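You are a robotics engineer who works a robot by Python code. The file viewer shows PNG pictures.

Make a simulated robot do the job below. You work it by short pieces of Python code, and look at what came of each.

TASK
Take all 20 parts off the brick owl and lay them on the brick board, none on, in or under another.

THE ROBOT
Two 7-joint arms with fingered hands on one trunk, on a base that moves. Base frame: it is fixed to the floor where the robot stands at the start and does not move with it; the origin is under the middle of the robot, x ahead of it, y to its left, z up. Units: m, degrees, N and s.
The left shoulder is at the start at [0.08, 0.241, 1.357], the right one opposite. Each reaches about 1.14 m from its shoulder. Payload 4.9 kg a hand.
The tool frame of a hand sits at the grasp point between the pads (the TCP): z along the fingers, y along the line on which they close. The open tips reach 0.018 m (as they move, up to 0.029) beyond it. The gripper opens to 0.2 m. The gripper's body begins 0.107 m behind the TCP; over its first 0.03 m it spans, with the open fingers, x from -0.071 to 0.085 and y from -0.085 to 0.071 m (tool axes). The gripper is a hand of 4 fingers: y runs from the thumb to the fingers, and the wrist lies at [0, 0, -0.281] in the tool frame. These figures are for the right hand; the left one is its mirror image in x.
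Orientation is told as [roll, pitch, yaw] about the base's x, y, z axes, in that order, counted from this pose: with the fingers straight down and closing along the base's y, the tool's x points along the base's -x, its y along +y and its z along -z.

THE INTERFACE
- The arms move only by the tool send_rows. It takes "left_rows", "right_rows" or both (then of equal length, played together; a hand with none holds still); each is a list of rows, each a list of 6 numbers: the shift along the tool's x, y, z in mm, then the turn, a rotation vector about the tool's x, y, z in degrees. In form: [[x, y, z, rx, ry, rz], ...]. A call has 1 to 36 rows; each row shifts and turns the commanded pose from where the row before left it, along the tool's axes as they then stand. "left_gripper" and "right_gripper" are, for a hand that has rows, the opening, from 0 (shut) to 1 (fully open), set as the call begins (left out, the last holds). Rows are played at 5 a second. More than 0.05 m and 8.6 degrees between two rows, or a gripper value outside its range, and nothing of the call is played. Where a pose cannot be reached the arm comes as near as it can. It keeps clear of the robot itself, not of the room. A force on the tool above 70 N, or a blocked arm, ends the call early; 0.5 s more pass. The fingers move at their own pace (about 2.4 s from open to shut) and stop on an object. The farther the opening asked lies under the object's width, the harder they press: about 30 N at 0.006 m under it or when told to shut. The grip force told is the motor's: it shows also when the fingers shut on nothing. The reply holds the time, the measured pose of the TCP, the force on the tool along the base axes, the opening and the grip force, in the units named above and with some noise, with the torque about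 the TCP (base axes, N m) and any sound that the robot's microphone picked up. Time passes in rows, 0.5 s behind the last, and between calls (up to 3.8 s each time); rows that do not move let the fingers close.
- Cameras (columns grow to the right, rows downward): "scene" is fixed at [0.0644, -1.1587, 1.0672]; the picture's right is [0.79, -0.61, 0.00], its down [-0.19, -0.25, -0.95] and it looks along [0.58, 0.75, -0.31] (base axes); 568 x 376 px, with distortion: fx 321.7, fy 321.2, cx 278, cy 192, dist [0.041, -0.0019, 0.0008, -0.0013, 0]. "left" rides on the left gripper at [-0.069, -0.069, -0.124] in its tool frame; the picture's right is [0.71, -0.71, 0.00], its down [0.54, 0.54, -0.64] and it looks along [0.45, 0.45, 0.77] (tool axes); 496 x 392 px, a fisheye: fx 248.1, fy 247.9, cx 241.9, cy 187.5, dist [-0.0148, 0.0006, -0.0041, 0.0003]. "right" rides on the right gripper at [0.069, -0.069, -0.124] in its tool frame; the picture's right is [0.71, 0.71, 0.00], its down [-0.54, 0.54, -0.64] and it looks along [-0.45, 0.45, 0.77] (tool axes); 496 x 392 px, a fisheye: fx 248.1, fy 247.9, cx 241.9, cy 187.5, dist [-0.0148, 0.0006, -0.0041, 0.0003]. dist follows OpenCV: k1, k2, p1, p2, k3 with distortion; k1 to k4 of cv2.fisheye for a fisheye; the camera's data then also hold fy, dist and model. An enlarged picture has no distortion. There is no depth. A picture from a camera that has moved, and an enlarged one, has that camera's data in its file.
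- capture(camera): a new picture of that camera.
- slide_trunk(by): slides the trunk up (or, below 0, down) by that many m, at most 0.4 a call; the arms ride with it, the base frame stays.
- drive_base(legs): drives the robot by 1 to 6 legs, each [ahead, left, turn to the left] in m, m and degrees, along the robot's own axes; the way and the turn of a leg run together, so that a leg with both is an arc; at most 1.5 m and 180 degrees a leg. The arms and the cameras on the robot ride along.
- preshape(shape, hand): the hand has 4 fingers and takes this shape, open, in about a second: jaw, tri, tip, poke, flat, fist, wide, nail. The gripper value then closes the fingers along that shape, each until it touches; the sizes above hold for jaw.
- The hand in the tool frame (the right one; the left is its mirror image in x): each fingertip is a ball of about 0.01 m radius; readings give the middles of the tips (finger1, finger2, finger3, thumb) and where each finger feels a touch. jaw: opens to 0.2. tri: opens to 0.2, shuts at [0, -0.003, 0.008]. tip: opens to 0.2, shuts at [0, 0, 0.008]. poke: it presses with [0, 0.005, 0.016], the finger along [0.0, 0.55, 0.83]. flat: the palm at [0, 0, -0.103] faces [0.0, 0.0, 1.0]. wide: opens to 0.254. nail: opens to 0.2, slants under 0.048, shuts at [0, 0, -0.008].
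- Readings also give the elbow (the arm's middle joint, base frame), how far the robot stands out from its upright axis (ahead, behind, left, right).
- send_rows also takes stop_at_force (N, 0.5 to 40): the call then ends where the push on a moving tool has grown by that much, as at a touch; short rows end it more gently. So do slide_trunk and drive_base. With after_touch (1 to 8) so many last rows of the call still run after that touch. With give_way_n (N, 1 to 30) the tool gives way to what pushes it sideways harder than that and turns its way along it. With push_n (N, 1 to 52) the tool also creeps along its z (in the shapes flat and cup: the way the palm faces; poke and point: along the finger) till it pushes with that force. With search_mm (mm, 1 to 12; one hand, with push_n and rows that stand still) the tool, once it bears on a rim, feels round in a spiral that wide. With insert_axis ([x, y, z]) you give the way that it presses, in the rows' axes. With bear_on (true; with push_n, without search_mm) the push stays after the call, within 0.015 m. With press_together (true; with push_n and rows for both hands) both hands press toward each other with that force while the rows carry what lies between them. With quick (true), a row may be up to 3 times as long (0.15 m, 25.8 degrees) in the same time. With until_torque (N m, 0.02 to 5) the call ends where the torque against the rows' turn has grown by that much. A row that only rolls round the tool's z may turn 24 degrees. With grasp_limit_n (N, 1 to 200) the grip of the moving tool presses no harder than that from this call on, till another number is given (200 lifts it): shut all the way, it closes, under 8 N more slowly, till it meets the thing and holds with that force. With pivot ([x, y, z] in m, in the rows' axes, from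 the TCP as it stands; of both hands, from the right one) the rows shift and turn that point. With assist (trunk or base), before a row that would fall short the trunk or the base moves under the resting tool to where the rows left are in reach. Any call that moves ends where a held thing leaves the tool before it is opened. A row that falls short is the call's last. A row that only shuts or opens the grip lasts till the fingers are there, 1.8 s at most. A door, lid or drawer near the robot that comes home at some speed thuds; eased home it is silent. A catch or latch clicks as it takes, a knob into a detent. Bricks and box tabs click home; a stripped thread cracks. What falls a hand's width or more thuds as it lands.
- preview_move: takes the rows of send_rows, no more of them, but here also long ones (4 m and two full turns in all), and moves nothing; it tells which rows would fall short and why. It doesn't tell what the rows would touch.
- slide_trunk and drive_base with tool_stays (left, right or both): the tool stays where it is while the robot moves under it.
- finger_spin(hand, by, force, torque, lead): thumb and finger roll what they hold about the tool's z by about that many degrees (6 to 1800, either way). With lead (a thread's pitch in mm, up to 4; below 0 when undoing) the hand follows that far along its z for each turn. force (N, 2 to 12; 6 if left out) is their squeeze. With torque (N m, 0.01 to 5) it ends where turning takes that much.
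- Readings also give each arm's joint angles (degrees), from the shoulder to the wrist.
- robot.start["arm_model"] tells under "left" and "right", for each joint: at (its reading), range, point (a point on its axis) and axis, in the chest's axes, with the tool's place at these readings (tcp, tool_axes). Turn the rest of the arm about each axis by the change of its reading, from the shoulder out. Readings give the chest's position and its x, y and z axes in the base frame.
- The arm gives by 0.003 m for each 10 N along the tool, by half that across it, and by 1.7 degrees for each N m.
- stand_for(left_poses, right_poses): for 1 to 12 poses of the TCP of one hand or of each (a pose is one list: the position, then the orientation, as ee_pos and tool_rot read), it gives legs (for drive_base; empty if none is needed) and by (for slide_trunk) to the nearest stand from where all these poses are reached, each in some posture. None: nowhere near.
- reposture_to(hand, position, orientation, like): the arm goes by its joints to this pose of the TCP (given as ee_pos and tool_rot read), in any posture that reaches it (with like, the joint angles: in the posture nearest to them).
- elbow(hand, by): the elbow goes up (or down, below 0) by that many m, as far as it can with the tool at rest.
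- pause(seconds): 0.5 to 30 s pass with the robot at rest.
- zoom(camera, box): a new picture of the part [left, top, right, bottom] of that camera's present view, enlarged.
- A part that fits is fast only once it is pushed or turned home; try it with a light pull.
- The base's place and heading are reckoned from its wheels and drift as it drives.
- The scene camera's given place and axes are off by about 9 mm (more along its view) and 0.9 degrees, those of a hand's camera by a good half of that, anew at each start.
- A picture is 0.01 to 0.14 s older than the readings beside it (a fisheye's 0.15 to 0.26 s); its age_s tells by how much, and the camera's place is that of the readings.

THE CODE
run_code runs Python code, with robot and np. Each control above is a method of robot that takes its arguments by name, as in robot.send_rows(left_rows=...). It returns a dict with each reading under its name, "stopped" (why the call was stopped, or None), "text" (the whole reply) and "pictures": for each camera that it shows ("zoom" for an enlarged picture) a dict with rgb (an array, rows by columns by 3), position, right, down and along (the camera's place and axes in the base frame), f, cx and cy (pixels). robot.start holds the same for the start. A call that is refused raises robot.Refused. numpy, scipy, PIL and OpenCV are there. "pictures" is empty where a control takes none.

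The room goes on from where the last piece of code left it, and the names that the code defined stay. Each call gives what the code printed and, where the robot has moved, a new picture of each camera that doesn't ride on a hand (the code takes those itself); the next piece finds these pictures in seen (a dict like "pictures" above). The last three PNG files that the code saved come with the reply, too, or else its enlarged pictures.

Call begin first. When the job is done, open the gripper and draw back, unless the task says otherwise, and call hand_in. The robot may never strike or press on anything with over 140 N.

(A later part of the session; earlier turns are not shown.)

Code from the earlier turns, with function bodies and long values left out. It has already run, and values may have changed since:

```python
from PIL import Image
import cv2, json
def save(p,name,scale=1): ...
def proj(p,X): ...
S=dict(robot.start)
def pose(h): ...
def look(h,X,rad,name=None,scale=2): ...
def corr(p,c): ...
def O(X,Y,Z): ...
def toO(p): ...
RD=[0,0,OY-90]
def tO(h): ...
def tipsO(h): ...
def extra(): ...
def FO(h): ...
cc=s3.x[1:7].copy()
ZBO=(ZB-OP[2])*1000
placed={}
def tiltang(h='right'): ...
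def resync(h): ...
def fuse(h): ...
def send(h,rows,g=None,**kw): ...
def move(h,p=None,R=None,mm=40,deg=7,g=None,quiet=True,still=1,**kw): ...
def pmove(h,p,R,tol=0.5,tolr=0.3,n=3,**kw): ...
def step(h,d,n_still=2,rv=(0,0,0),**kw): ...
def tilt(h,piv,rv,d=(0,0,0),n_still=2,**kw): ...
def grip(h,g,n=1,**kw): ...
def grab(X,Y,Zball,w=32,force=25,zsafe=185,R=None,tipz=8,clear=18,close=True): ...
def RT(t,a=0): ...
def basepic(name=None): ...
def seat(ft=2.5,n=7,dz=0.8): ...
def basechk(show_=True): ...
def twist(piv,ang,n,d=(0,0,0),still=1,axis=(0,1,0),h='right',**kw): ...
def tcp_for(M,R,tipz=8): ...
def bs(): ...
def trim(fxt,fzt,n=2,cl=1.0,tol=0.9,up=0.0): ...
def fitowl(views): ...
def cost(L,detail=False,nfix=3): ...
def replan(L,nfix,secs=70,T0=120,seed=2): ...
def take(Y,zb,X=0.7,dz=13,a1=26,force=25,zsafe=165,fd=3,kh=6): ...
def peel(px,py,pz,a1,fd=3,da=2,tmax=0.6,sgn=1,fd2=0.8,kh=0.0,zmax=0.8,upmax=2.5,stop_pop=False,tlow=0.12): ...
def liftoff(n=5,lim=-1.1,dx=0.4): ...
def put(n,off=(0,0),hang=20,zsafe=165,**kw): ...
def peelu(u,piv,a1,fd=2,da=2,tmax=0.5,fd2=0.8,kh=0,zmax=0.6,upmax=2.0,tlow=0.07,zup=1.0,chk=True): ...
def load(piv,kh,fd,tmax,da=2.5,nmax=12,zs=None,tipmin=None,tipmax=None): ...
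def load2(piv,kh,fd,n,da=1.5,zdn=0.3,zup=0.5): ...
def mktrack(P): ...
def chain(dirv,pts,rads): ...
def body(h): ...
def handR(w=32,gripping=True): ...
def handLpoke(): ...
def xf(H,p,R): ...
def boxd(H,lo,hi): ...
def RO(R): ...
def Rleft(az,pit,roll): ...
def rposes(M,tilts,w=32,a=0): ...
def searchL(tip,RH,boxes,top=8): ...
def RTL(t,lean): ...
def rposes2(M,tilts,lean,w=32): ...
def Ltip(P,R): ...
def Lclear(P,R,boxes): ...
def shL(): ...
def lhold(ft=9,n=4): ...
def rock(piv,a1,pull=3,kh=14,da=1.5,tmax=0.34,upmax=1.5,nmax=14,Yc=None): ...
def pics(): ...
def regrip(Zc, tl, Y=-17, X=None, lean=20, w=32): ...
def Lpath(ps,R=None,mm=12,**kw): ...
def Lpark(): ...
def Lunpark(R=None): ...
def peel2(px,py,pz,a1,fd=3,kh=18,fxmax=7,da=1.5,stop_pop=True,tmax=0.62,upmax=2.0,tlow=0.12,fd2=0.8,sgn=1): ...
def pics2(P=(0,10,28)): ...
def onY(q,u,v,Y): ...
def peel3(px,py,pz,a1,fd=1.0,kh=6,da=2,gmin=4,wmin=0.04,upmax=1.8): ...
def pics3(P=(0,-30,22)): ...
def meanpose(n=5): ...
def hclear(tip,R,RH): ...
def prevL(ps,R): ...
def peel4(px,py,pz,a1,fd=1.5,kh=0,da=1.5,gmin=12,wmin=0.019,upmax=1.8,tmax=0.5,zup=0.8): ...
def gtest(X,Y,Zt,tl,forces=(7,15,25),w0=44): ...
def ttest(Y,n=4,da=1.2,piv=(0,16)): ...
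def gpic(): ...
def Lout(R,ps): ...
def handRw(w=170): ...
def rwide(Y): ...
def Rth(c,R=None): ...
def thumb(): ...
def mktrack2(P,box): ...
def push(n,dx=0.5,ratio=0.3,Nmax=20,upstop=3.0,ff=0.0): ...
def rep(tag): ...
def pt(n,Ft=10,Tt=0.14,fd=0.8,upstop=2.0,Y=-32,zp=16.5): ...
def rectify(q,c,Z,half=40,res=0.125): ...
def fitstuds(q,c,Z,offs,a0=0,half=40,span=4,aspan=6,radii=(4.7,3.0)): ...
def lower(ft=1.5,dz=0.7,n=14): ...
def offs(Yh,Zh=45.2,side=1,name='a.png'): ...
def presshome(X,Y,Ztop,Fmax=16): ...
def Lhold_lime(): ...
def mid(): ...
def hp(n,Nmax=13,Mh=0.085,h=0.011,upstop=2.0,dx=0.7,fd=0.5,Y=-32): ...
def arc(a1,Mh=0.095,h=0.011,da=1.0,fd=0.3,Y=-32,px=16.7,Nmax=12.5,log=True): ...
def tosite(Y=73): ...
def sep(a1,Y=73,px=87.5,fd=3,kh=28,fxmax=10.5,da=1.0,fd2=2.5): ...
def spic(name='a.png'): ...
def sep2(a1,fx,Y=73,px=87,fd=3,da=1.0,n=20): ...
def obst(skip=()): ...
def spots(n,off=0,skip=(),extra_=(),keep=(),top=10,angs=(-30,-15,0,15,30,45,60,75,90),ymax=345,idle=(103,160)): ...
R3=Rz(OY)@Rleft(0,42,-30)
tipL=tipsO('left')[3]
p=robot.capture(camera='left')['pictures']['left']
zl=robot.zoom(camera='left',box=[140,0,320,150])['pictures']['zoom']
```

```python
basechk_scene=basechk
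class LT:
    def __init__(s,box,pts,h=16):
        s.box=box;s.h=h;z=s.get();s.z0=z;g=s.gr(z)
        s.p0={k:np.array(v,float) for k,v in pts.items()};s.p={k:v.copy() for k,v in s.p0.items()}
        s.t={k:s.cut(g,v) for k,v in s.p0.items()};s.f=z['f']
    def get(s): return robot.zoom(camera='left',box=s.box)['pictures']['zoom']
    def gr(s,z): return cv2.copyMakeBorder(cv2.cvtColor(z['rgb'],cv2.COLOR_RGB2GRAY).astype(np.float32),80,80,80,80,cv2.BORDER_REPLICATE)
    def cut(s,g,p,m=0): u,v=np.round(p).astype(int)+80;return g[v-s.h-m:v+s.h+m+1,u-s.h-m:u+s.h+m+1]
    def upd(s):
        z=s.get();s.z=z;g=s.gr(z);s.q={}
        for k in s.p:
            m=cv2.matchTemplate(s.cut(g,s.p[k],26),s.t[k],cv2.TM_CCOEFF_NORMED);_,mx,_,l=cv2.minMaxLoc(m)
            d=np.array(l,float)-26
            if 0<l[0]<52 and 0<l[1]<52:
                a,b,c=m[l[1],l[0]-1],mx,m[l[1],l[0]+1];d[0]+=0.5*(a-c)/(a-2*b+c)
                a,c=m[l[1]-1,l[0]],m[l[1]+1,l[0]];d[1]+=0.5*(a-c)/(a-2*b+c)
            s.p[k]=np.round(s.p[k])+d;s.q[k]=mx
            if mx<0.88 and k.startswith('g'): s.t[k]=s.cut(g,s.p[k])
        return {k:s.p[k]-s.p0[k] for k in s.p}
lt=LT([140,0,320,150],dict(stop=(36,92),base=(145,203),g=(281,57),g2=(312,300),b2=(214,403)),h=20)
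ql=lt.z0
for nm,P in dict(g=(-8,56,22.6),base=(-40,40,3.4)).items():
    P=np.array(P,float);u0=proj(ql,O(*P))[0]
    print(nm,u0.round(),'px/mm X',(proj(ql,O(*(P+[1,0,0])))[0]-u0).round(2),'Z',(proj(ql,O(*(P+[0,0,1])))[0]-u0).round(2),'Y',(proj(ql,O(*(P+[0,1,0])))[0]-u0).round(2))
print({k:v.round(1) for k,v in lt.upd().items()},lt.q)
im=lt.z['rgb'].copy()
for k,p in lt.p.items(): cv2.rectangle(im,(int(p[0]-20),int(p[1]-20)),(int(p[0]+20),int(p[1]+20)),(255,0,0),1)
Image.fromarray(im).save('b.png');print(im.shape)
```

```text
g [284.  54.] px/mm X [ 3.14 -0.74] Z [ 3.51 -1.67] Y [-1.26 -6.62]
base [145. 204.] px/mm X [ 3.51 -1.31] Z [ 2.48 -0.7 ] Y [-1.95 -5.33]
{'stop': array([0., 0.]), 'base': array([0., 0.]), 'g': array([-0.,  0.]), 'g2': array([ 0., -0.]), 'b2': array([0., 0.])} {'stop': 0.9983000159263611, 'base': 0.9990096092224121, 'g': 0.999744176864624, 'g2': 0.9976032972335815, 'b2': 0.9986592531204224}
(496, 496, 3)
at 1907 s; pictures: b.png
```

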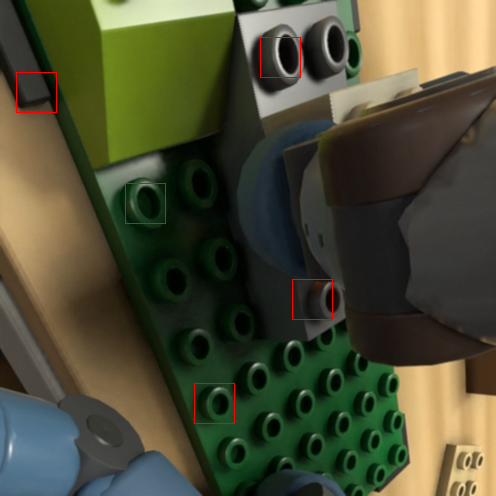

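```python
lt=LT([140,0,320,150],dict(stop=(24,92),base=(145,203),g=(284,55),b2=(214,403)),h=17)
def basechk(show_=True):
    d=lt.upd();lt.d=d;s=(d['base'][0]-d['stop'][0])/3.5
    return np.array([[s,max(0,s-2.0)]]),lt.z
def tk():
    d=lt.d;th=(d['g'][0]-d['base'][0])/2.7
    return round(th,1),round(th*0.42,1),lt.q['g']
lhold(9.5,3)
hp(18,Y=32)
save(lt.z,'b.png',1.4)
```

```text
L tip [-35.1, -47.5, 10.5] F [-2.6  0.6 11.7] [] []
 0.4 F [ 0.2 -0.3  3.3] Tp 0.07 gf 28.2 mid [ 2.  32.6 32.5] stud -0.2 -0.1 up 0.0 r -0.4 L [-2.7 11.2]
 0.4 F [-1.7  0.3  0.9] Tp 0.01 gf 28.3 mid [ 2.2 31.7 31.6] stud -0.2 -0.1 up 0.0 r 0.3 L [-3.  11.8]
 0.6 F [-2.2 -0.7  1.2] Tp -0.00 gf 27.7 mid [ 2.7 32.1 31.6] stud -0.7 -0.3 up 0.0 r 1.1 L [-3.  12.5]
 1.0 F [-2.2  0.4  0.4] Tp 0.03 gf 28.3 mid [ 1.7 31.4 33.2] stud -0.6 -0.3 up 0.0 r 1.1 L [-2.4 12.9]
 1.8 F [-3.4 -0.5  1. ] Tp -0.03 gf 27.5 mid [ 2.2 31.5 30.4] stud -0.5 -0.2 up 0.0 r 1.0 L [-2.9 12.3]
 2.0 F [-4.  -0.4  1.1] Tp -0.02 gf 27.7 mid [ 3.1 31.9 31.3] stud -0.3 -0.1 up 0.0 r 0.8 L [-2.3 12.6] heard: pop
at 1916 s; pictures: scene, b.png
```

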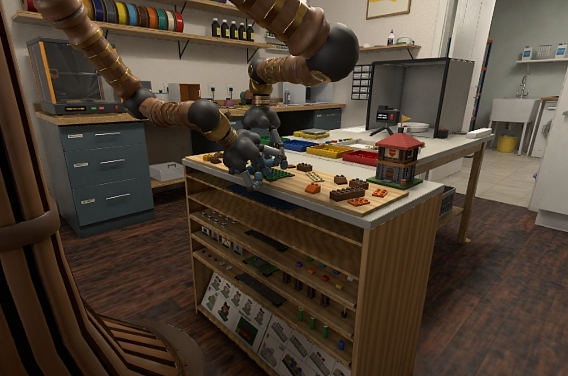

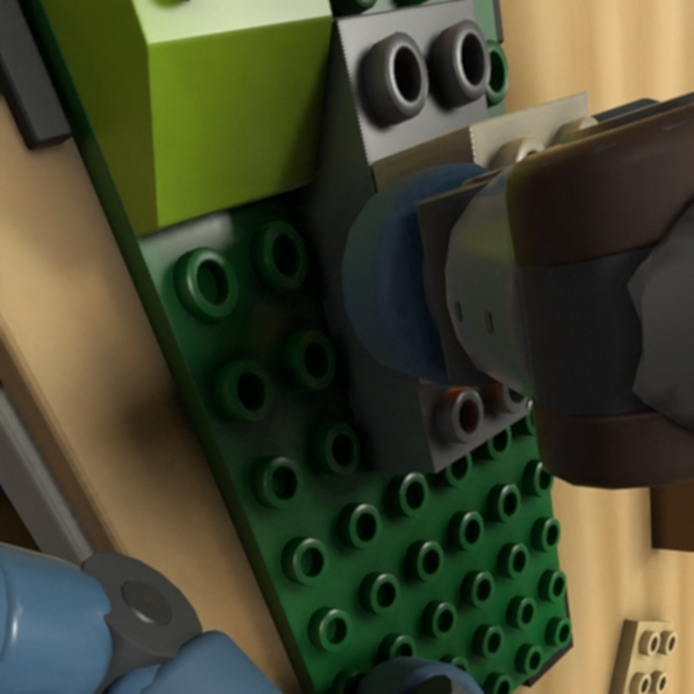

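```python
zl=robot.zoom(camera='left',box=[195,0,275,80])['pictures']['zoom'];save(zl,'b.png',1.6)
zr=look('right',O(-4,52,22),0.03,'c.png',1.6)
z=look('scene',O(-10,30,20),0.04,'a.png',1.5)
rep('now')
```

```text
now Z 39.8 w 0.0164 gf 27.7 centres 37.6 [0.0, 0.0186, 0.0078] [0.0001, -0.019, 0.0093] [] [-4.  -0.4  1.1] ['heard: pop']
at 1916 s; pictures: b.png, c.png, a.png
```

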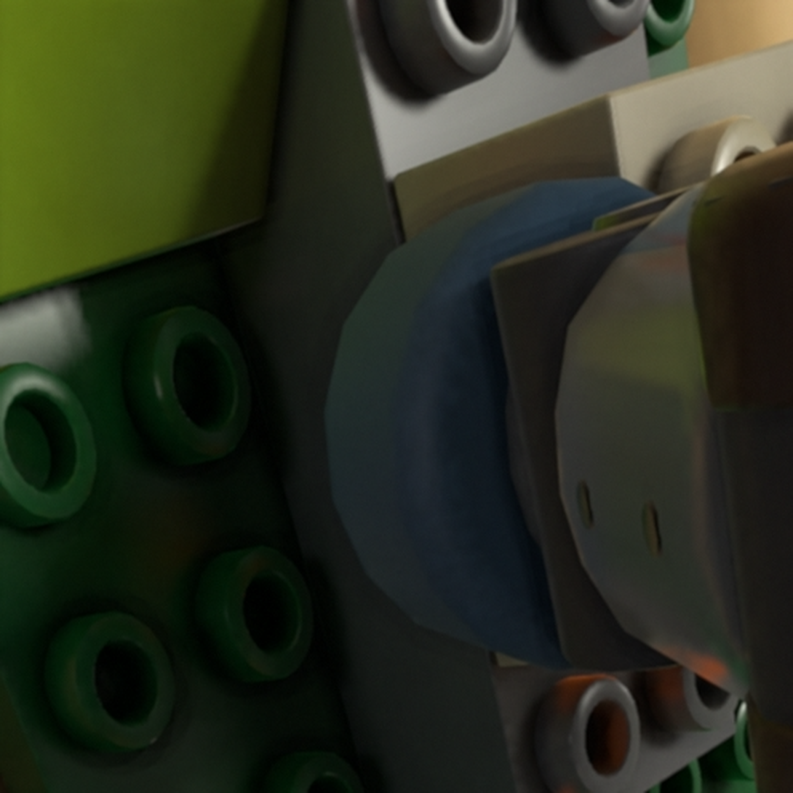

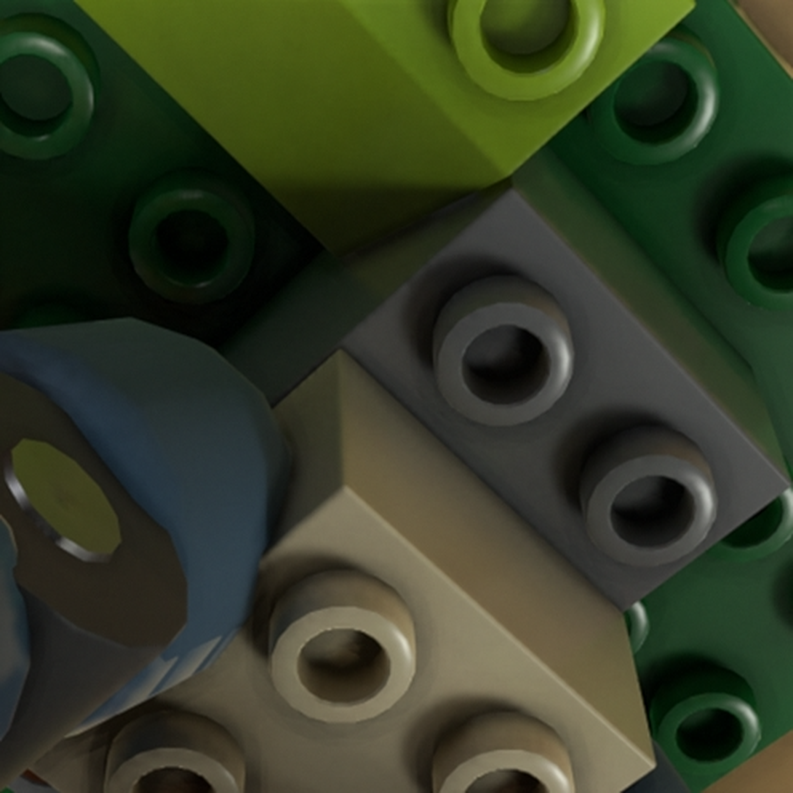

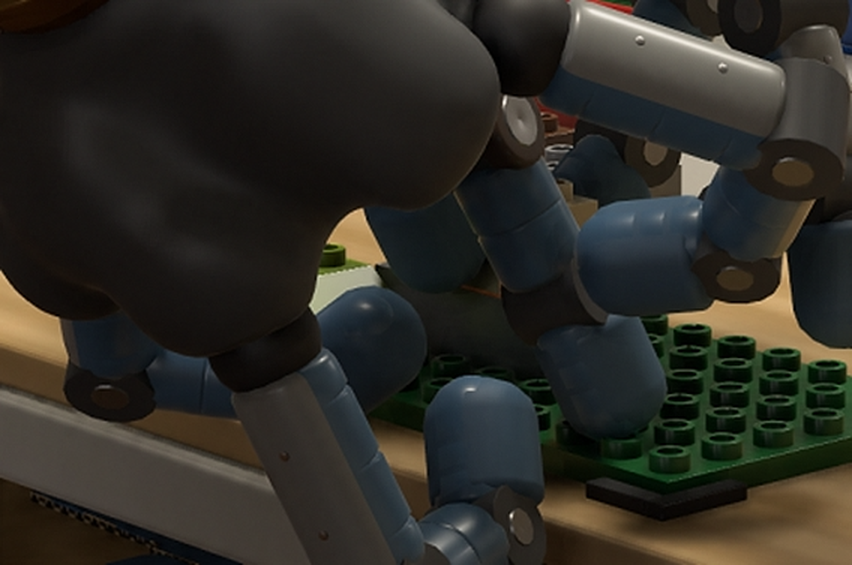

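```python
z1=lt.get();d=lt.upd();print({k:v.round(1) for k,v in d.items()})
cr=lambda z,o:cv2.resize(z['rgb'][int(60+o[1]):int(170+o[1]),int(230+o[0]):int(370+o[0])],None,fx=5,fy=5,interpolation=cv2.INTER_CUBIC)
a=np.hstack([cr(lt.z0,(0,0)),cr(z1,np.round(d['g']))]);Image.fromarray(np.clip((a/255.)**0.6*255,0,255).astype(np.uint8)).save('a.png')
step('right',[0,0,0],4);print(FO('right'),FO('left'),extra())
```

```text
{'stop': array([ 0.8, -1. ]), 'base': array([ 3.6, -1.1]), 'g': array([ 2.8, -1.1]), 'b2': array([ 3. , -2.5])}
(array([-4.5, -0.3,  1. ]), array([-0.01,  0.04,  0.04])) (array([-2.9,  1.3, 12.3]), array([0.02, 0.36, 0.05])) []
at 1917 s; pictures: scene, a.png
```

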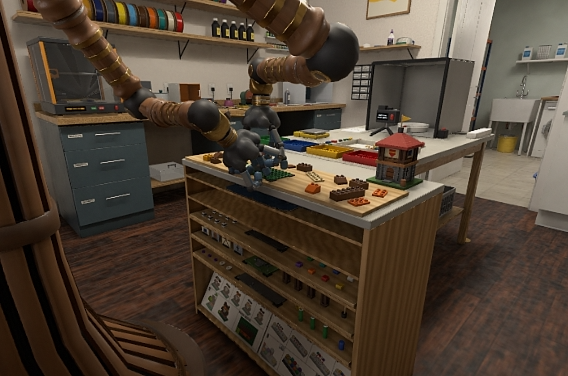

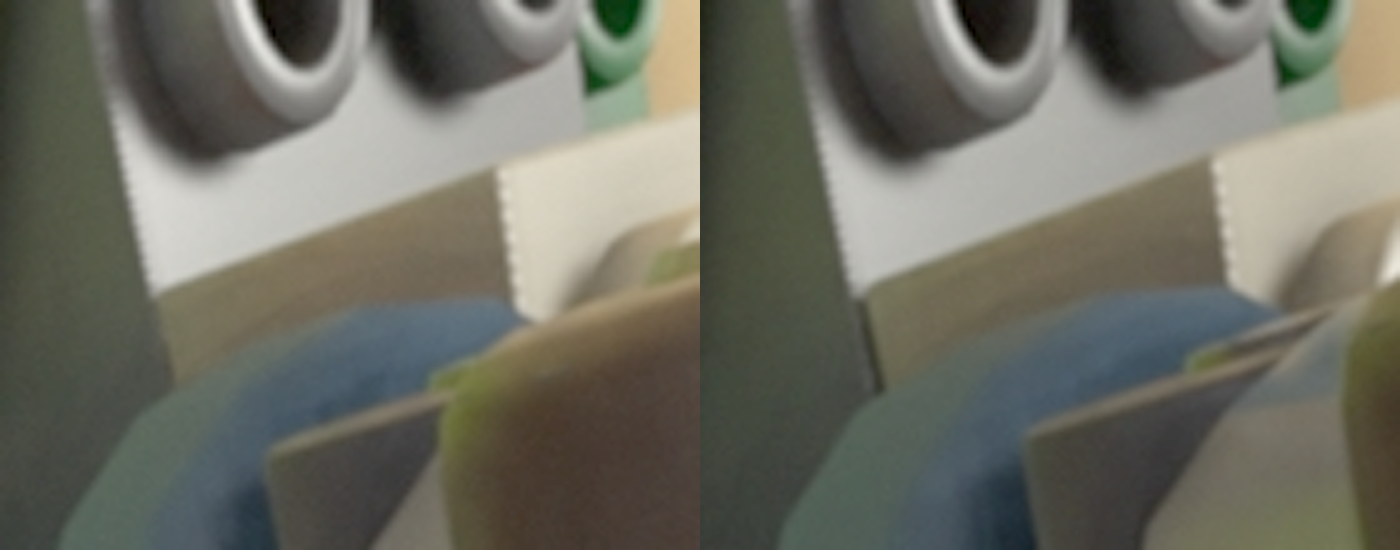

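```python
g0=lt.gr(lt.z0);lt.p0['h']=np.array([331.,97.]);lt.p['h']=lt.p0['h']+[5,-2];lt.t['h']=lt.cut(g0,lt.p0['h'])
def st3():
    d=lt.upd();lt.d=d;f,t=FO('right');N=-f[0];Tp=-t[1]+N*0.008
    print('%4.1f'%tiltang(),'F',f,'Tp %.2f Mh %.2f'%(Tp,Tp+N*0.012-f[2]*0.016),'w',S['right_grip_width'],'mid',mid().round(1),'grey %.1f'%((d['g'][0]-d['base'][0])/2.7),'h-g px %.1f'%(d['h'][0]-d['g'][0]),'base %.1f'%((d['base'][0]-d['stop'][0])/3.5),'L',FO('left')[0][[0,2]],*extra())
st3()
for i in range(4):
    c=mid();tilt('right',(c[0],32,c[2]),(0,-0.7,0),d=(-0.3,0,-0.6));st3()
```

```text
2.0 F [-4.5 -0.3  1. ] Tp -0.00 Mh 0.03 w 0.0164 mid [ 3.2 31.8 31.7] grey -0.2 h-g px 5.7 base 0.8 L [-2.9 12.3]
 1.6 F [-2.4 -0.5  2.6] Tp -0.07 Mh -0.08 w 0.0164 mid [ 2.7 33.3 32.2] grey -0.3 h-g px 5.7 base 0.6 L [-3.6 12.9]
 1.0 F [-2.4 -0.3  3.8] Tp -0.02 Mh -0.05 w 0.0164 mid [ 2.8 30.8 31.2] grey -0.3 h-g px 5.0 base 0.6 L [-3.1 13.2]
-0.1 F [-2.4  0.3  4.3] Tp -0.04 Mh -0.08 w 0.0164 mid [ 2.6 30.  29.4] grey -0.3 h-g px 2.4 base 0.6 L [-3.8 12.8]
-0.5 F [-0.2 -0.6  4.6] Tp 0.01 Mh -0.06 w 0.0164 mid [ 2.3 30.3 29.2] grey -0.3 h-g px -0.4 base 0.6 L [-3.7 13.2]
at 1920 s; pictures: scene, 3029_zoom.png, 3031_zoom.png, 3033_zoom.png
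```

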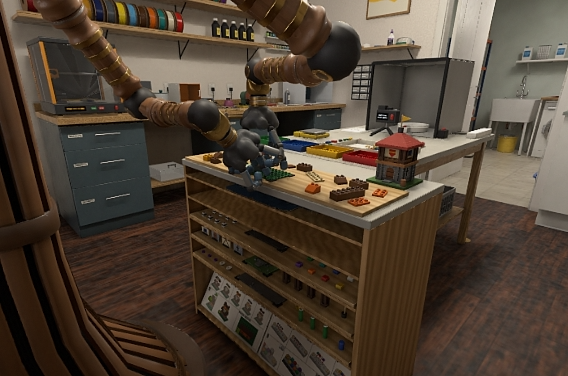

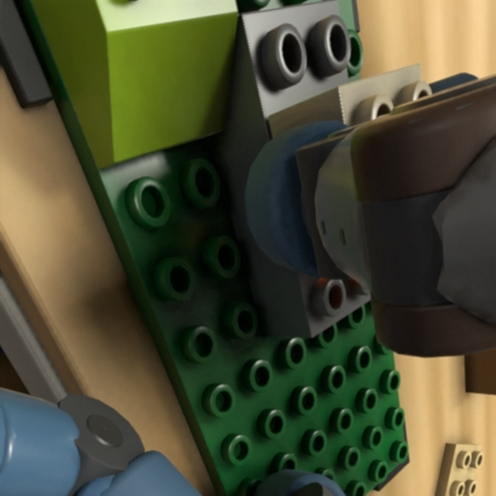

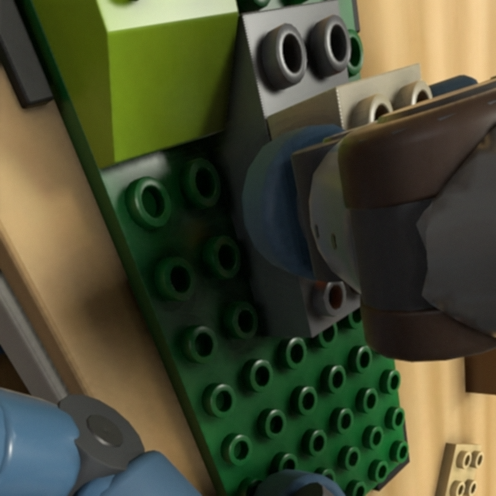

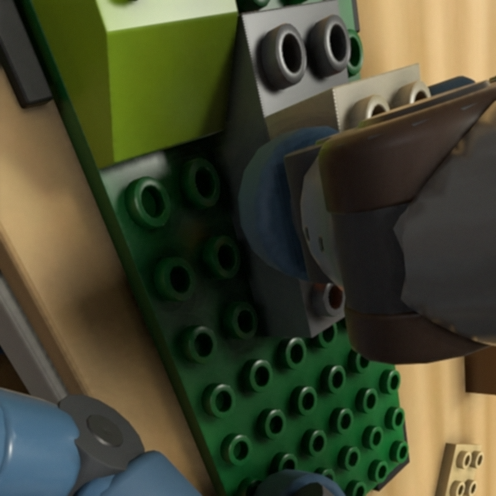

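```python
for i in range(12):
    f,t=FO('right')
    if f[2]>15: break
    step('right',[float(np.clip(0.2*f[0],-.4,.4)),float(np.clip(0.2*f[1],-.3,.3)),-0.7],2);st3()
rep('pressed');save(lt.z,'b.png',1.4)
```

```text
-0.5 F [-0.3 -0.1  4.6] Tp -0.03 Mh -0.10 w 0.0164 mid [ 2.3 30.2 29. ] grey -0.3 h-g px -0.5 base 0.6 L [-3.3 12.6]
-0.5 F [-1.1 -0.6  5.7] Tp -0.00 Mh -0.08 w 0.0164 mid [ 1.8 31.6 29.2] grey -0.3 h-g px -0.4 base 0.5 L [-3.4 12.7] heard: click
-0.5 F [-0.5 -0.4  6.6] Tp -0.01 Mh -0.11 w 0.0164 mid [ 1.8 31.2 28.8] grey -0.4 h-g px -0.3 base 0.6 L [-3.3 13.1]
-0.5 F [-0.3 -0.3  7.5] Tp 0.00 Mh -0.11 w 0.0164 mid [ 2.7 31.4 28.4] grey -0.3 h-g px -0.5 base 0.6 L [-3.  13.1]
-0.5 F [0. 0. 8.] Tp 0.01 Mh -0.12 w 0.0164 mid [ 2.7 31.2 28. ] grey -0.3 h-g px -0.5 base 0.5 L [-3.6 12.5]
-0.5 F [-0.5 -0.5  9.7] Tp 0.04 Mh -0.11 w 0.0166 mid [ 2.2 31.4 27.6] grey -0.4 h-g px -0.4 base 0.6 L [-4.  12.7]
-0.5 F [-0.8 -0.1 10.5] Tp 0.01 Mh -0.15 w 0.0166 mid [ 2.2 31.4 27.4] grey -0.4 h-g px -0.5 base 0.6 L [-3.4 12.6]
-0.6 F [ 0.1 -0.4 10.4] Tp -0.01 Mh -0.18 w 0.0166 mid [ 2.  31.7 27.2] grey -0.6 h-g px -0.8 base 0.6 L [-4.  12.6]
-0.6 F [-1.2 -0.4 11.8] Tp 0.03 Mh -0.14 w 0.0166 mid [ 1.2 30.8 27.4] grey -0.7 h-g px -0.8 base 0.5 L [-3.4 12.9]
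-0.6 F [-1.   0.3 11.4] Tp -0.01 Mh -0.18 w 0.0166 mid [ 1.2 30.8 27.2] grey -0.7 h-g px -0.7 base 0.5 L [-3.5 12.8]
-0.5 F [-1.3  0.4 12.1] Tp 0.03 Mh -0.15 w 0.0165 mid [ 2.8 31.  25.8] grey -0.7 h-g px 0.2 base 0.5 L [-3.4 12.4] heard: pop
-0.6 F [-1.2 -0.1 12.1] Tp -0.04 Mh -0.22 w 0.0169 mid [ 3.  30.6 25.4] grey -0.7 h-g px 10.6 base 0.5 L [-3.1 12.4]
pressed Z 33.5 w 0.0169 gf 28.4 centres 37.7 [-0.0003, 0.0186, 0.008] [-0.0002, -0.0191, 0.0081] [[-0.0003, 0.0165, 0.0079], [0.0005, -0.0163, 0.0081]] [-1.2 -0.1 12.1] []
at 1928 s; pictures: scene, b.png
```

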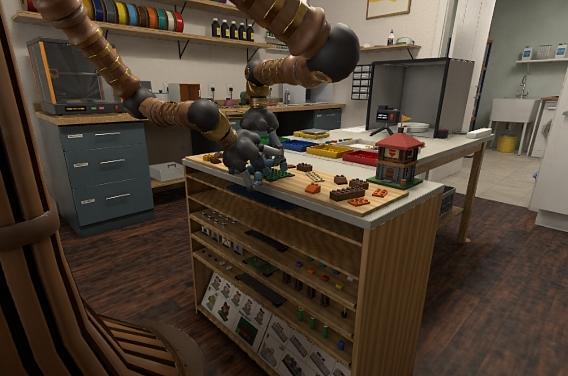

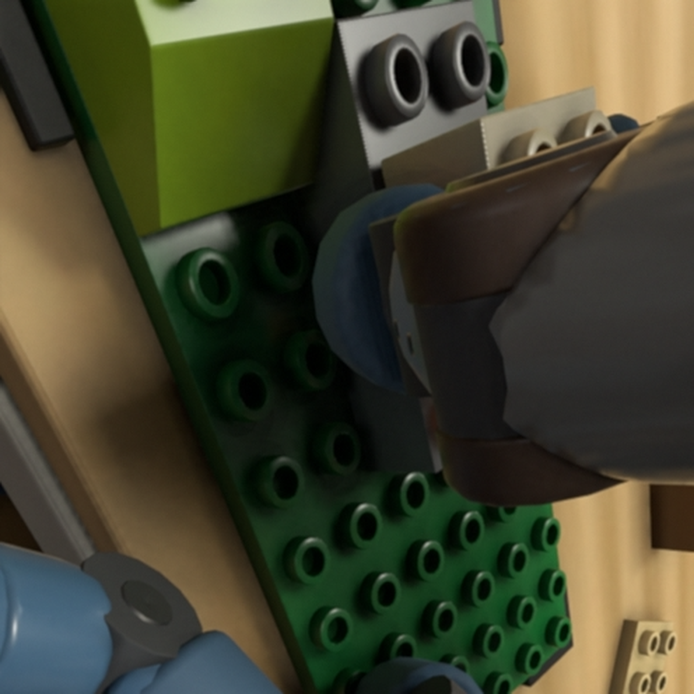

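```python
for i in range(5):
    if FO('right')[0][2]<2: break
    step('right',[0,0,1.0],1)
grip('right',52/200,4);st3()
move('right',O(2,32,78),RD,mm=6,still=2);st3()
grip('right',6/200,4)
presshome(15,31.8,45,Fmax=16);st3()
move('right',O(1.5,32,80),RD,mm=6,still=2);st3();save(lt.z,'b.png',1.4)
```

```text
-1.1 F [ 0.1 -0.1  0.8] Tp -0.02 Mh -0.03 w 0.0518 mid [ 8.1 30.8 27.8] grey -1.3 h-g px 35.7 base 0.2 L [-1.3  5.1]
 0.1 F [ 0.1 -0.   0. ] Tp -0.00 Mh -0.00 w 0.0518 mid [ 1.5 32.1 69.2] grey -1.2 h-g px 29.5 base 0.2 L [-2.2  5.7]
67.0 [ 0.6 -0.3  0.6] []
66.5 [-0.6 -0.6  0.7] []
65.9 [ 0.1 -0.4  1.7] []
63.9 [-0.5 -0.5  1.2] []
61.7 [0.2 0.9 0.1] []
61.3 [-1.2 -0.5  0.3] []
60.0 [ 0.4 -0.4  0.1] []
61.3 [0.5 0.6 0.4] []
59.0 [-0.3  0.5 -0.1] []
58.5 [-0.8 -0.9 -0.2] []
57.1 [-0.1  0.8 -0.6] []
55.2 [-0.1 -0.1  0.7] []
55.3 [-0.2  0.1  0.5] []
53.6 [0.9 0.2 0.2] []
53.1 [-0.6 -0.5  0.2] []
52.1 [ 0.4 -0.  -0.5] []
51.8 [-0.1  0.7  0.4] []
49.5 [ 0.6 -0.1 -0.1] []
48.6 [-1.1 -0.4 -0.3] []
47.6 [-0.1  0.1 -0.5] []
46.1 [ 0.1 -0.3  0.1] []
44.8 [-0.5  0.2 -0.2] []
(array([ 0.1,  0.1, -0.2]), array([-0.03, -0.01, -0.02])) []
 0.3 F [0.1 0.6 0.6] Tp -0.00 Mh -0.01 w 0.0066 mid [15.6 30.4 45.8] grey -1.2 h-g px 53.1 base 0.2 L [-0.2  3. ]
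-0.2 F [-0.   0.   0.4] Tp 0.01 Mh 0.00 w 0.0066 mid [ 2.7 32.6 73.1] grey -1.3 h-g px 49.9 base 0.2 L [-1.7  5.7]
at 1952 s; pictures: scene, b.png
```

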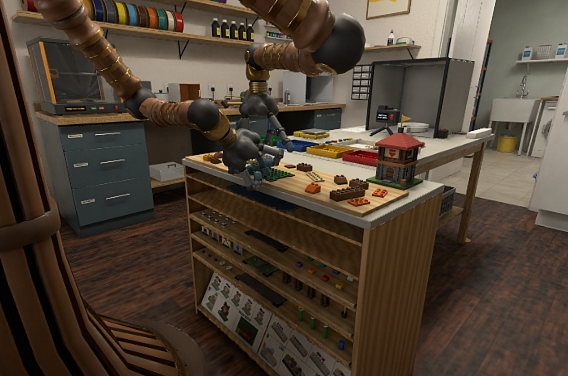

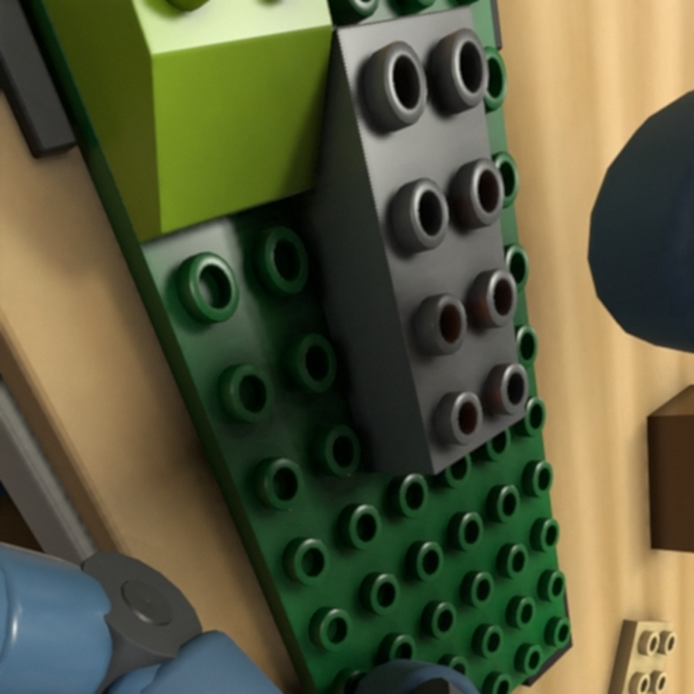

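```python
move('right',O(30,32,120),RD,mm=12,g=50/200,still=2)
p=robot.capture(camera='right')['pictures']['right'];save(p,'b.png',1.8)
p=robot.capture(camera='left')['pictures']['left'];save(p,'c.png',1.6)
z=look('scene',O(40,30,10),0.14,'a.png',1.5)
```

```text
at 1954 s; pictures: scene, b.png, c.png, a.png
```

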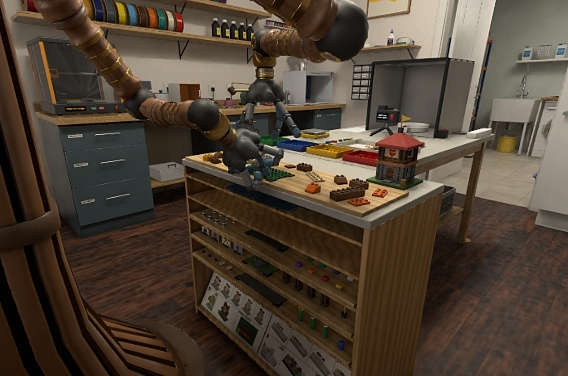

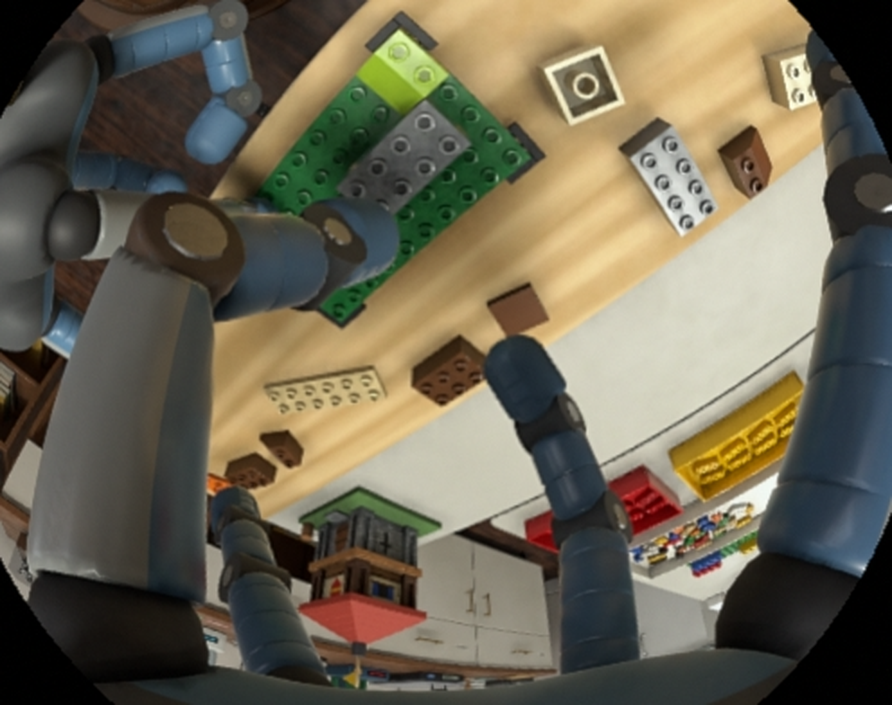

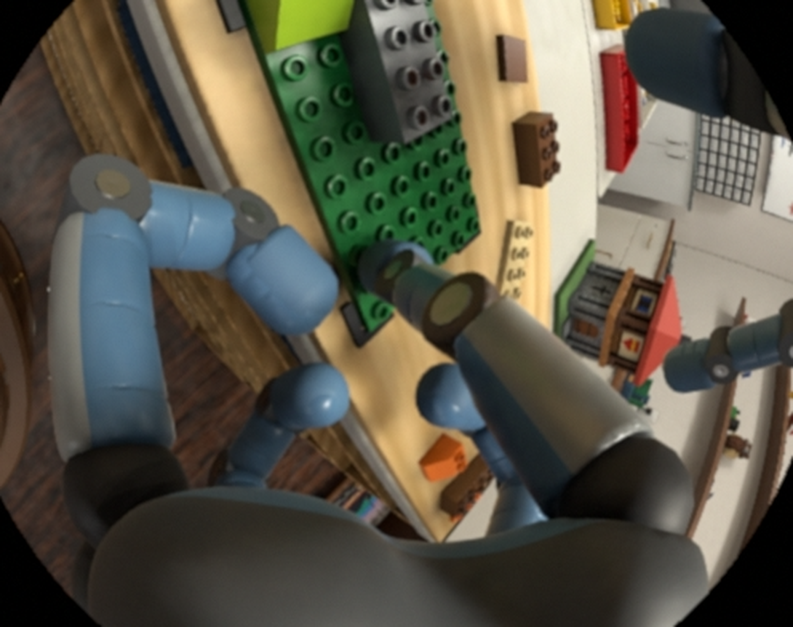

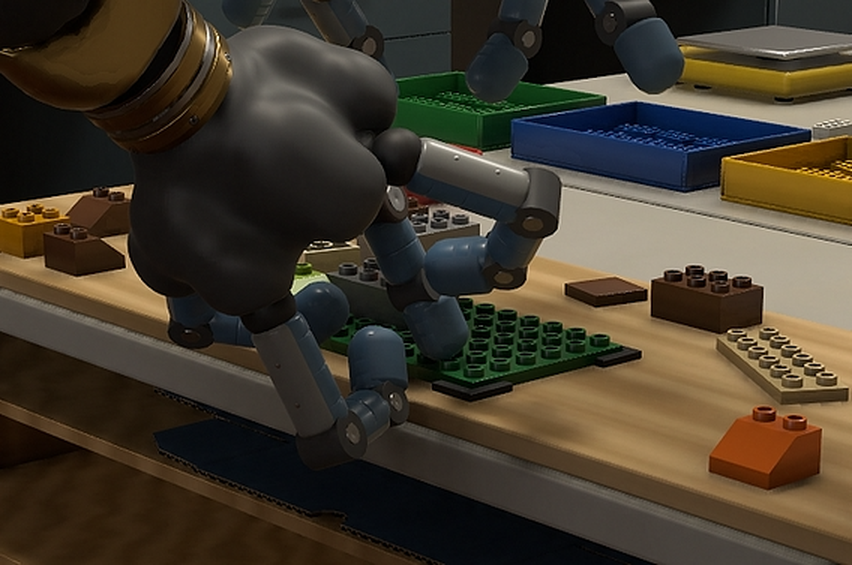

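```python
q=corr(look('right',O(45,125,10),0.05),cc)
im,res,n=rectify(q,(45,125),ZBO+22.6,half=45);Image.fromarray(im).save('a.png')
grab(1.0,32,16.5,zsafe=70,close=False);rep('down')
grip('right',0,1,grasp_limit_n=5);step('right',[0,0,0],5);rep('5N')
grip('right',0,1,grasp_limit_n=10);step('right',[0,0,0],3);rep('10N');print(S['right_fingertips'])
z=lt.get();save(z,'b.png',1.4)
grip('right',50/200,4);move('right',O(1,32,70),RD,mm=8)
```

```text
down Z 24.6 w 0.0491 gf 0.0 centres 69.5 [0.0001, 0.0353, 0.0082] [0.0005, -0.0342, 0.0075] [] [ 0.2 -0.1  0.6] []
5N Z 32.5 w 0.0154 gf 5.5 centres 29.8 [0.0001, 0.0161, 0.007] [-0.0004, -0.0137, 0.0069] [] [-0.4 -0.6 16.7] []
10N Z 30.6 w 0.0143 gf 10.2 centres 16.4 [0.0001, 0.0107, 0.0055] [-0.0008, -0.0057, 0.0022] [] [ 9.4 -0.5 16.3] []
[[0.1146, 0.0001, 0.0062], [0.0001, 0.0107, 0.0055], [-0.1154, -0.0007, 0.0062], [-0.0008, -0.0057, 0.0022]]
resync right [ 7.4177 -0.7077  6.6819]
resync right [-7.2121  2.4244 -6.6   ]
at 1968 s; pictures: scene, a.png, b.png
```

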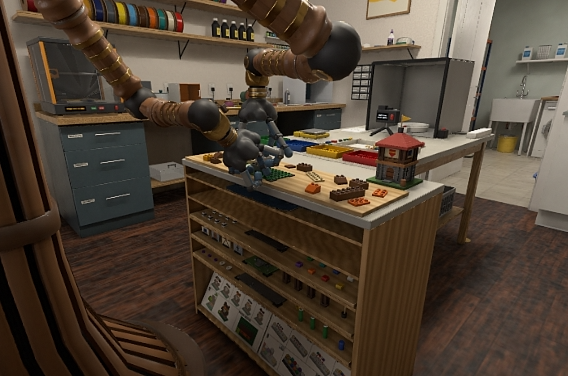

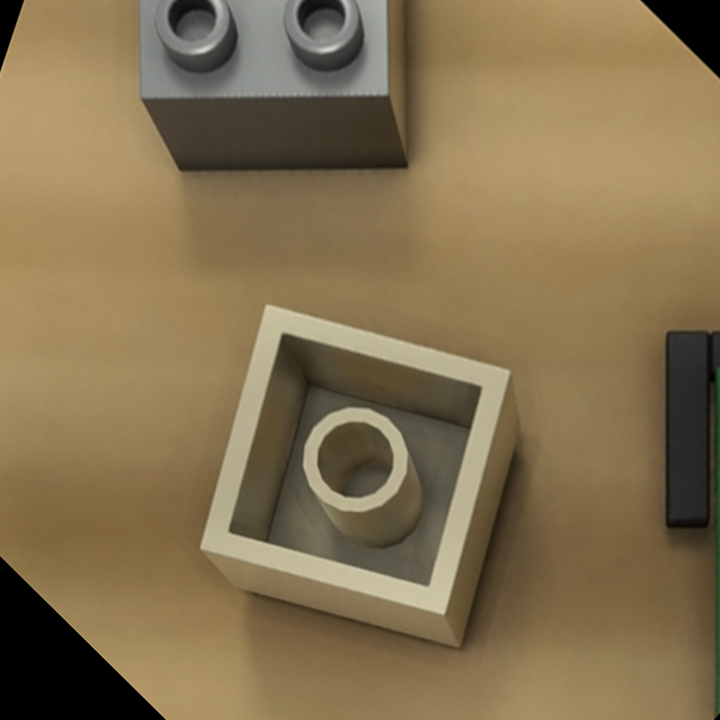

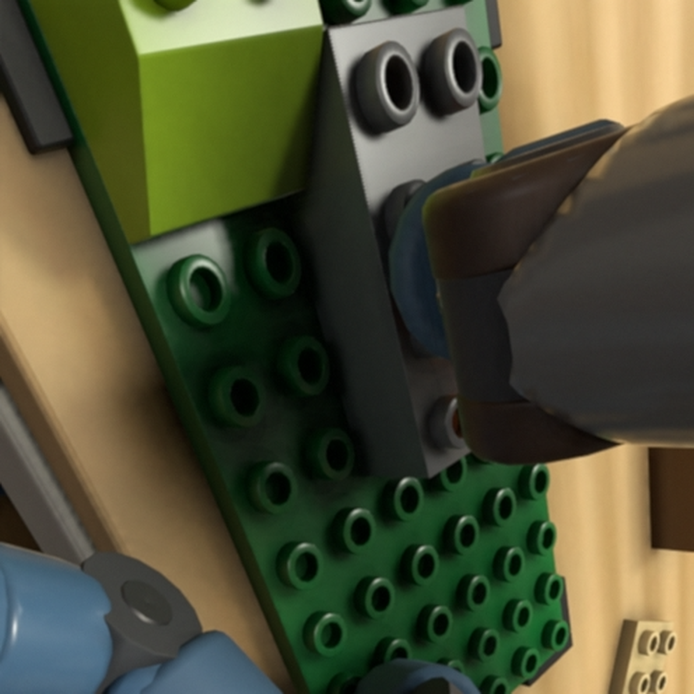

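```python
placed['tan2']=(32.5,125.3,-15)
GO=56
move('right',O(8,32,60),RD,mm=10,g=GO/200,still=3);pmove('right',O(8,32,40),RD,n=3,tol=0.4,mm=6);print(tipsO('right'))
r=move('right',O(8,32,24.6),RD,mm=2,stop_at_force=2,still=2);rep('down');print(tipsO('right'))
lhold(19,12)
lt=LT([140,0,320,150],dict(stop=(21,98),base=(143,207),g=(279,60)),h=17)
im=lt.z0['rgb'].copy()
for k,p in lt.p.items(): cv2.rectangle(im,(int(p[0]-17),int(p[1]-17)),(int(p[0]+17),int(p[1]+17)),(255,0,0),1)
Image.fromarray(im).resize((700,700)).save('b.png')
```

```text
[[8.4, 177.4, 53.8], [46.1, 31.6, 32.3], [8.0, -114.2, 53.8], [-28.5, 31.2, 30.8]]
down Z 24.2 w 0.0537 gf 0.1 centres 74.6 [0.0003, 0.0375, 0.0083] [-0.0001, -0.0371, 0.0096] [] [ 0.2  0.3 -0.1] []
[[8.5, 177.6, 37.5], [46.2, 31.8, 16.0], [8.1, -114.0, 37.5], [-28.4, 31.3, 14.5]]
resync left [-0.9817 -0.77    6.8405]
L tip [-35.7, -48.6, 9.3] F [ 1.7  0.1 16.5] [[-33.5, -46.9, 5.5]] []
at 1984 s; pictures: scene, b.png
```

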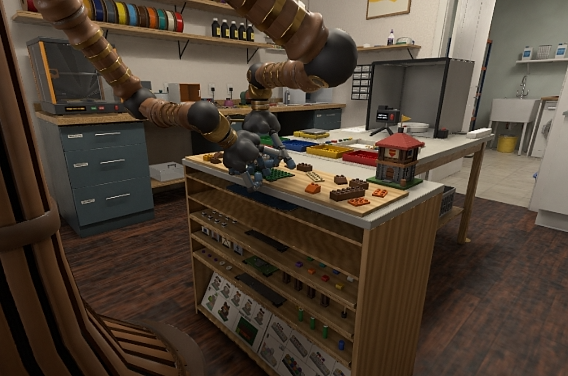

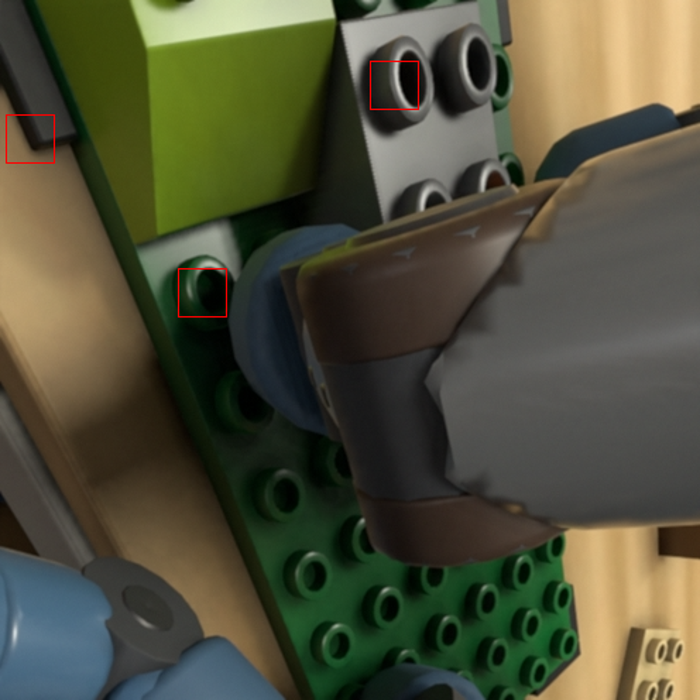

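```python
def st4():
    d=lt.upd();lt.d=d;f,t=FO('right');th=(d['g'][0]-d['base'][0])/2.7;bs_=(d['base'][0]-d['stop'][0])/3.5
    print('F',f,'thumb',tipsO('right')[3],'touch',(tO('right') or [0]*4)[3],'gf',S['right_grasp_force'],'grey %.1f (%.2f) base %.1f'%(th,lt.q['g'],bs_),'L',FO('left')[0][[0,2]],*extra())
    return f,th,bs_
for i in range(16):
    step('right',[0.7,0,0],2);f,th,b=st4()
    if -f[0]>9 or f[2]>5: break
save(lt.z,'b.png',1.4)
```

```text
F [-0.4 -0.2  0.1] thumb [-29.0, 30.8, 15.1] touch 0 gf 0.0 grey -0.0 (0.99) base 0.1 L [ 2.2 16.4]
F [ 0.1 -0.1 -0. ] thumb [-27.4, 30.7, 15.4] touch 0 gf 0.1 grey -0.2 (0.99) base 0.0 L [ 2.1 17. ]
F [-0.  -0.2  0.1] thumb [-27.5, 30.7, 15.3] touch 0 gf 0.1 grey -0.2 (0.99) base 0.0 L [ 1.9 16.8]
F [-0.  -0.2  0. ] thumb [-25.9, 30.2, 14.6] touch 0 gf 0.1 grey -0.2 (0.99) base 0.1 L [ 1.7 16.6]
F [-0.5 -0.3 -0.1] thumb [-26.0, 30.2, 14.8] touch 0 gf 0.1 grey -0.2 (0.99) base 0.2 L [ 1.8 16.4]
F [ 0.2 -0.1  0.1] thumb [-25.2, 31.3, 15.1] touch 0 gf 0.1 grey -0.2 (0.99) base 0.1 L [ 1.9 16.5]
F [-0.7 -0.4 -0.4] thumb [-24.2, 32.2, 15.8] touch 0 gf 0.1 grey -0.2 (0.99) base 0.1 L [ 2.3 16.9]
F [-0.3 -0.4 -0.1] thumb [-24.2, 32.2, 15.8] touch 0 gf 0.1 grey -0.2 (0.99) base 0.2 L [ 2.7 16.9]
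F [-0.6 -0.3 -0.1] thumb [-25.0, 31.6, 17.6] touch [-15.5, 31.1, 17.7] gf 0.0 grey -0.2 (0.99) base 0.2 L [ 2.3 17.1]
F [-1.1  0.2  0.6] thumb [-24.1, 30.1, 18.1] touch [-15.6, 30.4, 16.8] gf 0.0 grey -0.2 (1.00) base 0.2 L [ 2.1 16.9]
F [-2.5 -0.2  1. ] thumb [-24.7, 30.7, 16.7] touch [-15.3, 30.7, 15.9] gf 0.1 grey -0.1 (0.99) base 0.1 L [ 2.1 16.7]
F [-3.  -0.1  1.3] thumb [-24.9, 30.8, 16.6] touch [-15.9, 31.1, 16.3] gf 0.0 grey -0.1 (1.00) base 0.1 L [ 1.7 16.5]
F [-3.7 -0.4  0. ] thumb [-24.6, 30.8, 16.9] touch [-16.8, 30.6, 17.1] gf 0.1 grey -0.1 (1.00) base 0.2 L [ 2.  16.1]
F [-4.5 -0.4  0.4] thumb [-24.3, 30.9, 17.1] touch [-16.5, 30.5, 17.8] gf 0.0 grey -0.1 (1.00) base 0.2 L [ 1.9 16.3]
F [-6.5 -0.5 -0.1] thumb [-22.0, 30.7, 18.0] touch [-14.0, 30.2, 17.7] gf 0.0 grey -0.1 (0.99) base 0.2 L [ 2.1 16.4]
F [-7.4 -0.9  0. ] thumb [-21.8, 30.7, 18.1] touch [-14.4, 30.4, 18.1] gf 0.1 grey -0.1 (1.00) base 0.4 L [ 2.2 15.4]
at 1997 s; pictures: scene, b.png
```

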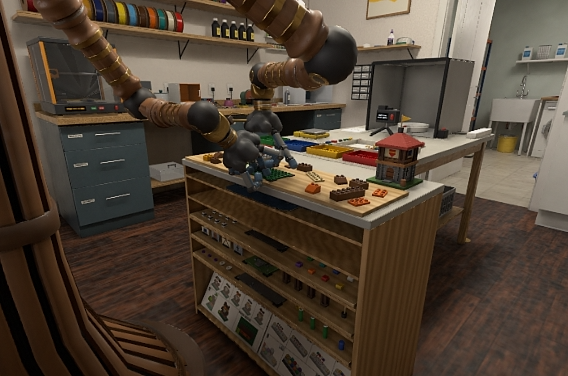

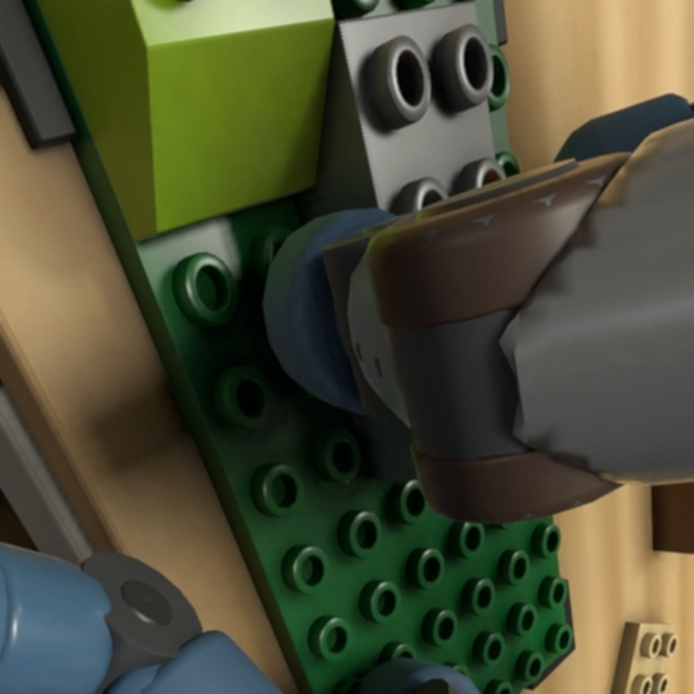

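```python
for i in range(3): step('right',[-2.0,0,0],1)
st4()
for i in range(9):
    step('right',[0,0,-0.6],2);f,th,b=st4();print('   Z',toO(pose('right')[0]).round(1))
    if f[2]>1.5: break
```

```text
F [-2.6 -0.3 -0.4] thumb [-24.5, 29.5, 15.5] touch [-14.7, 29.8, 16.3] gf 0.1 grey -0.1 (0.99) base 0.7 L [ 2.3 16.5]
F [-1.2 -0.1 -0.2] thumb [-23.0, 30.5, 16.8] touch [-15.0, 29.6, 17.0] gf 0.1 grey 0.0 (0.98) base 0.6 L [ 1.9 16.8]
   Z [13.2 30.2 23.9]
F [ 0.2 -0.   0.2] thumb [-23.7, 29.7, 15.0] touch [-14.6, 30.6, 14.8] gf 0.1 grey 0.0 (0.98) base 0.6 L [ 2.4 16.4]
   Z [13.1 30.  23.3]
F [-0.3 -0.5  1.2] thumb [-24.0, 31.2, 16.1] touch [-24.6, 28.2, 5.9] gf 0.1 grey 0.1 (0.99) base 0.6 L [ 2.1 16.6]
   Z [12.8 31.1 23.7]
F [0.5 0.1 2.6] thumb [-24.0, 31.1, 16.4] touch [-26.1, 27.2, 5.1] gf 0.1 grey 0.1 (0.99) base 0.7 L [ 2.2 16.5]
   Z [12.8 31.  23.9]
at 2003 s; pictures: scene, 3174_zoom.png, 3176_zoom.png, 3178_zoom.png
```

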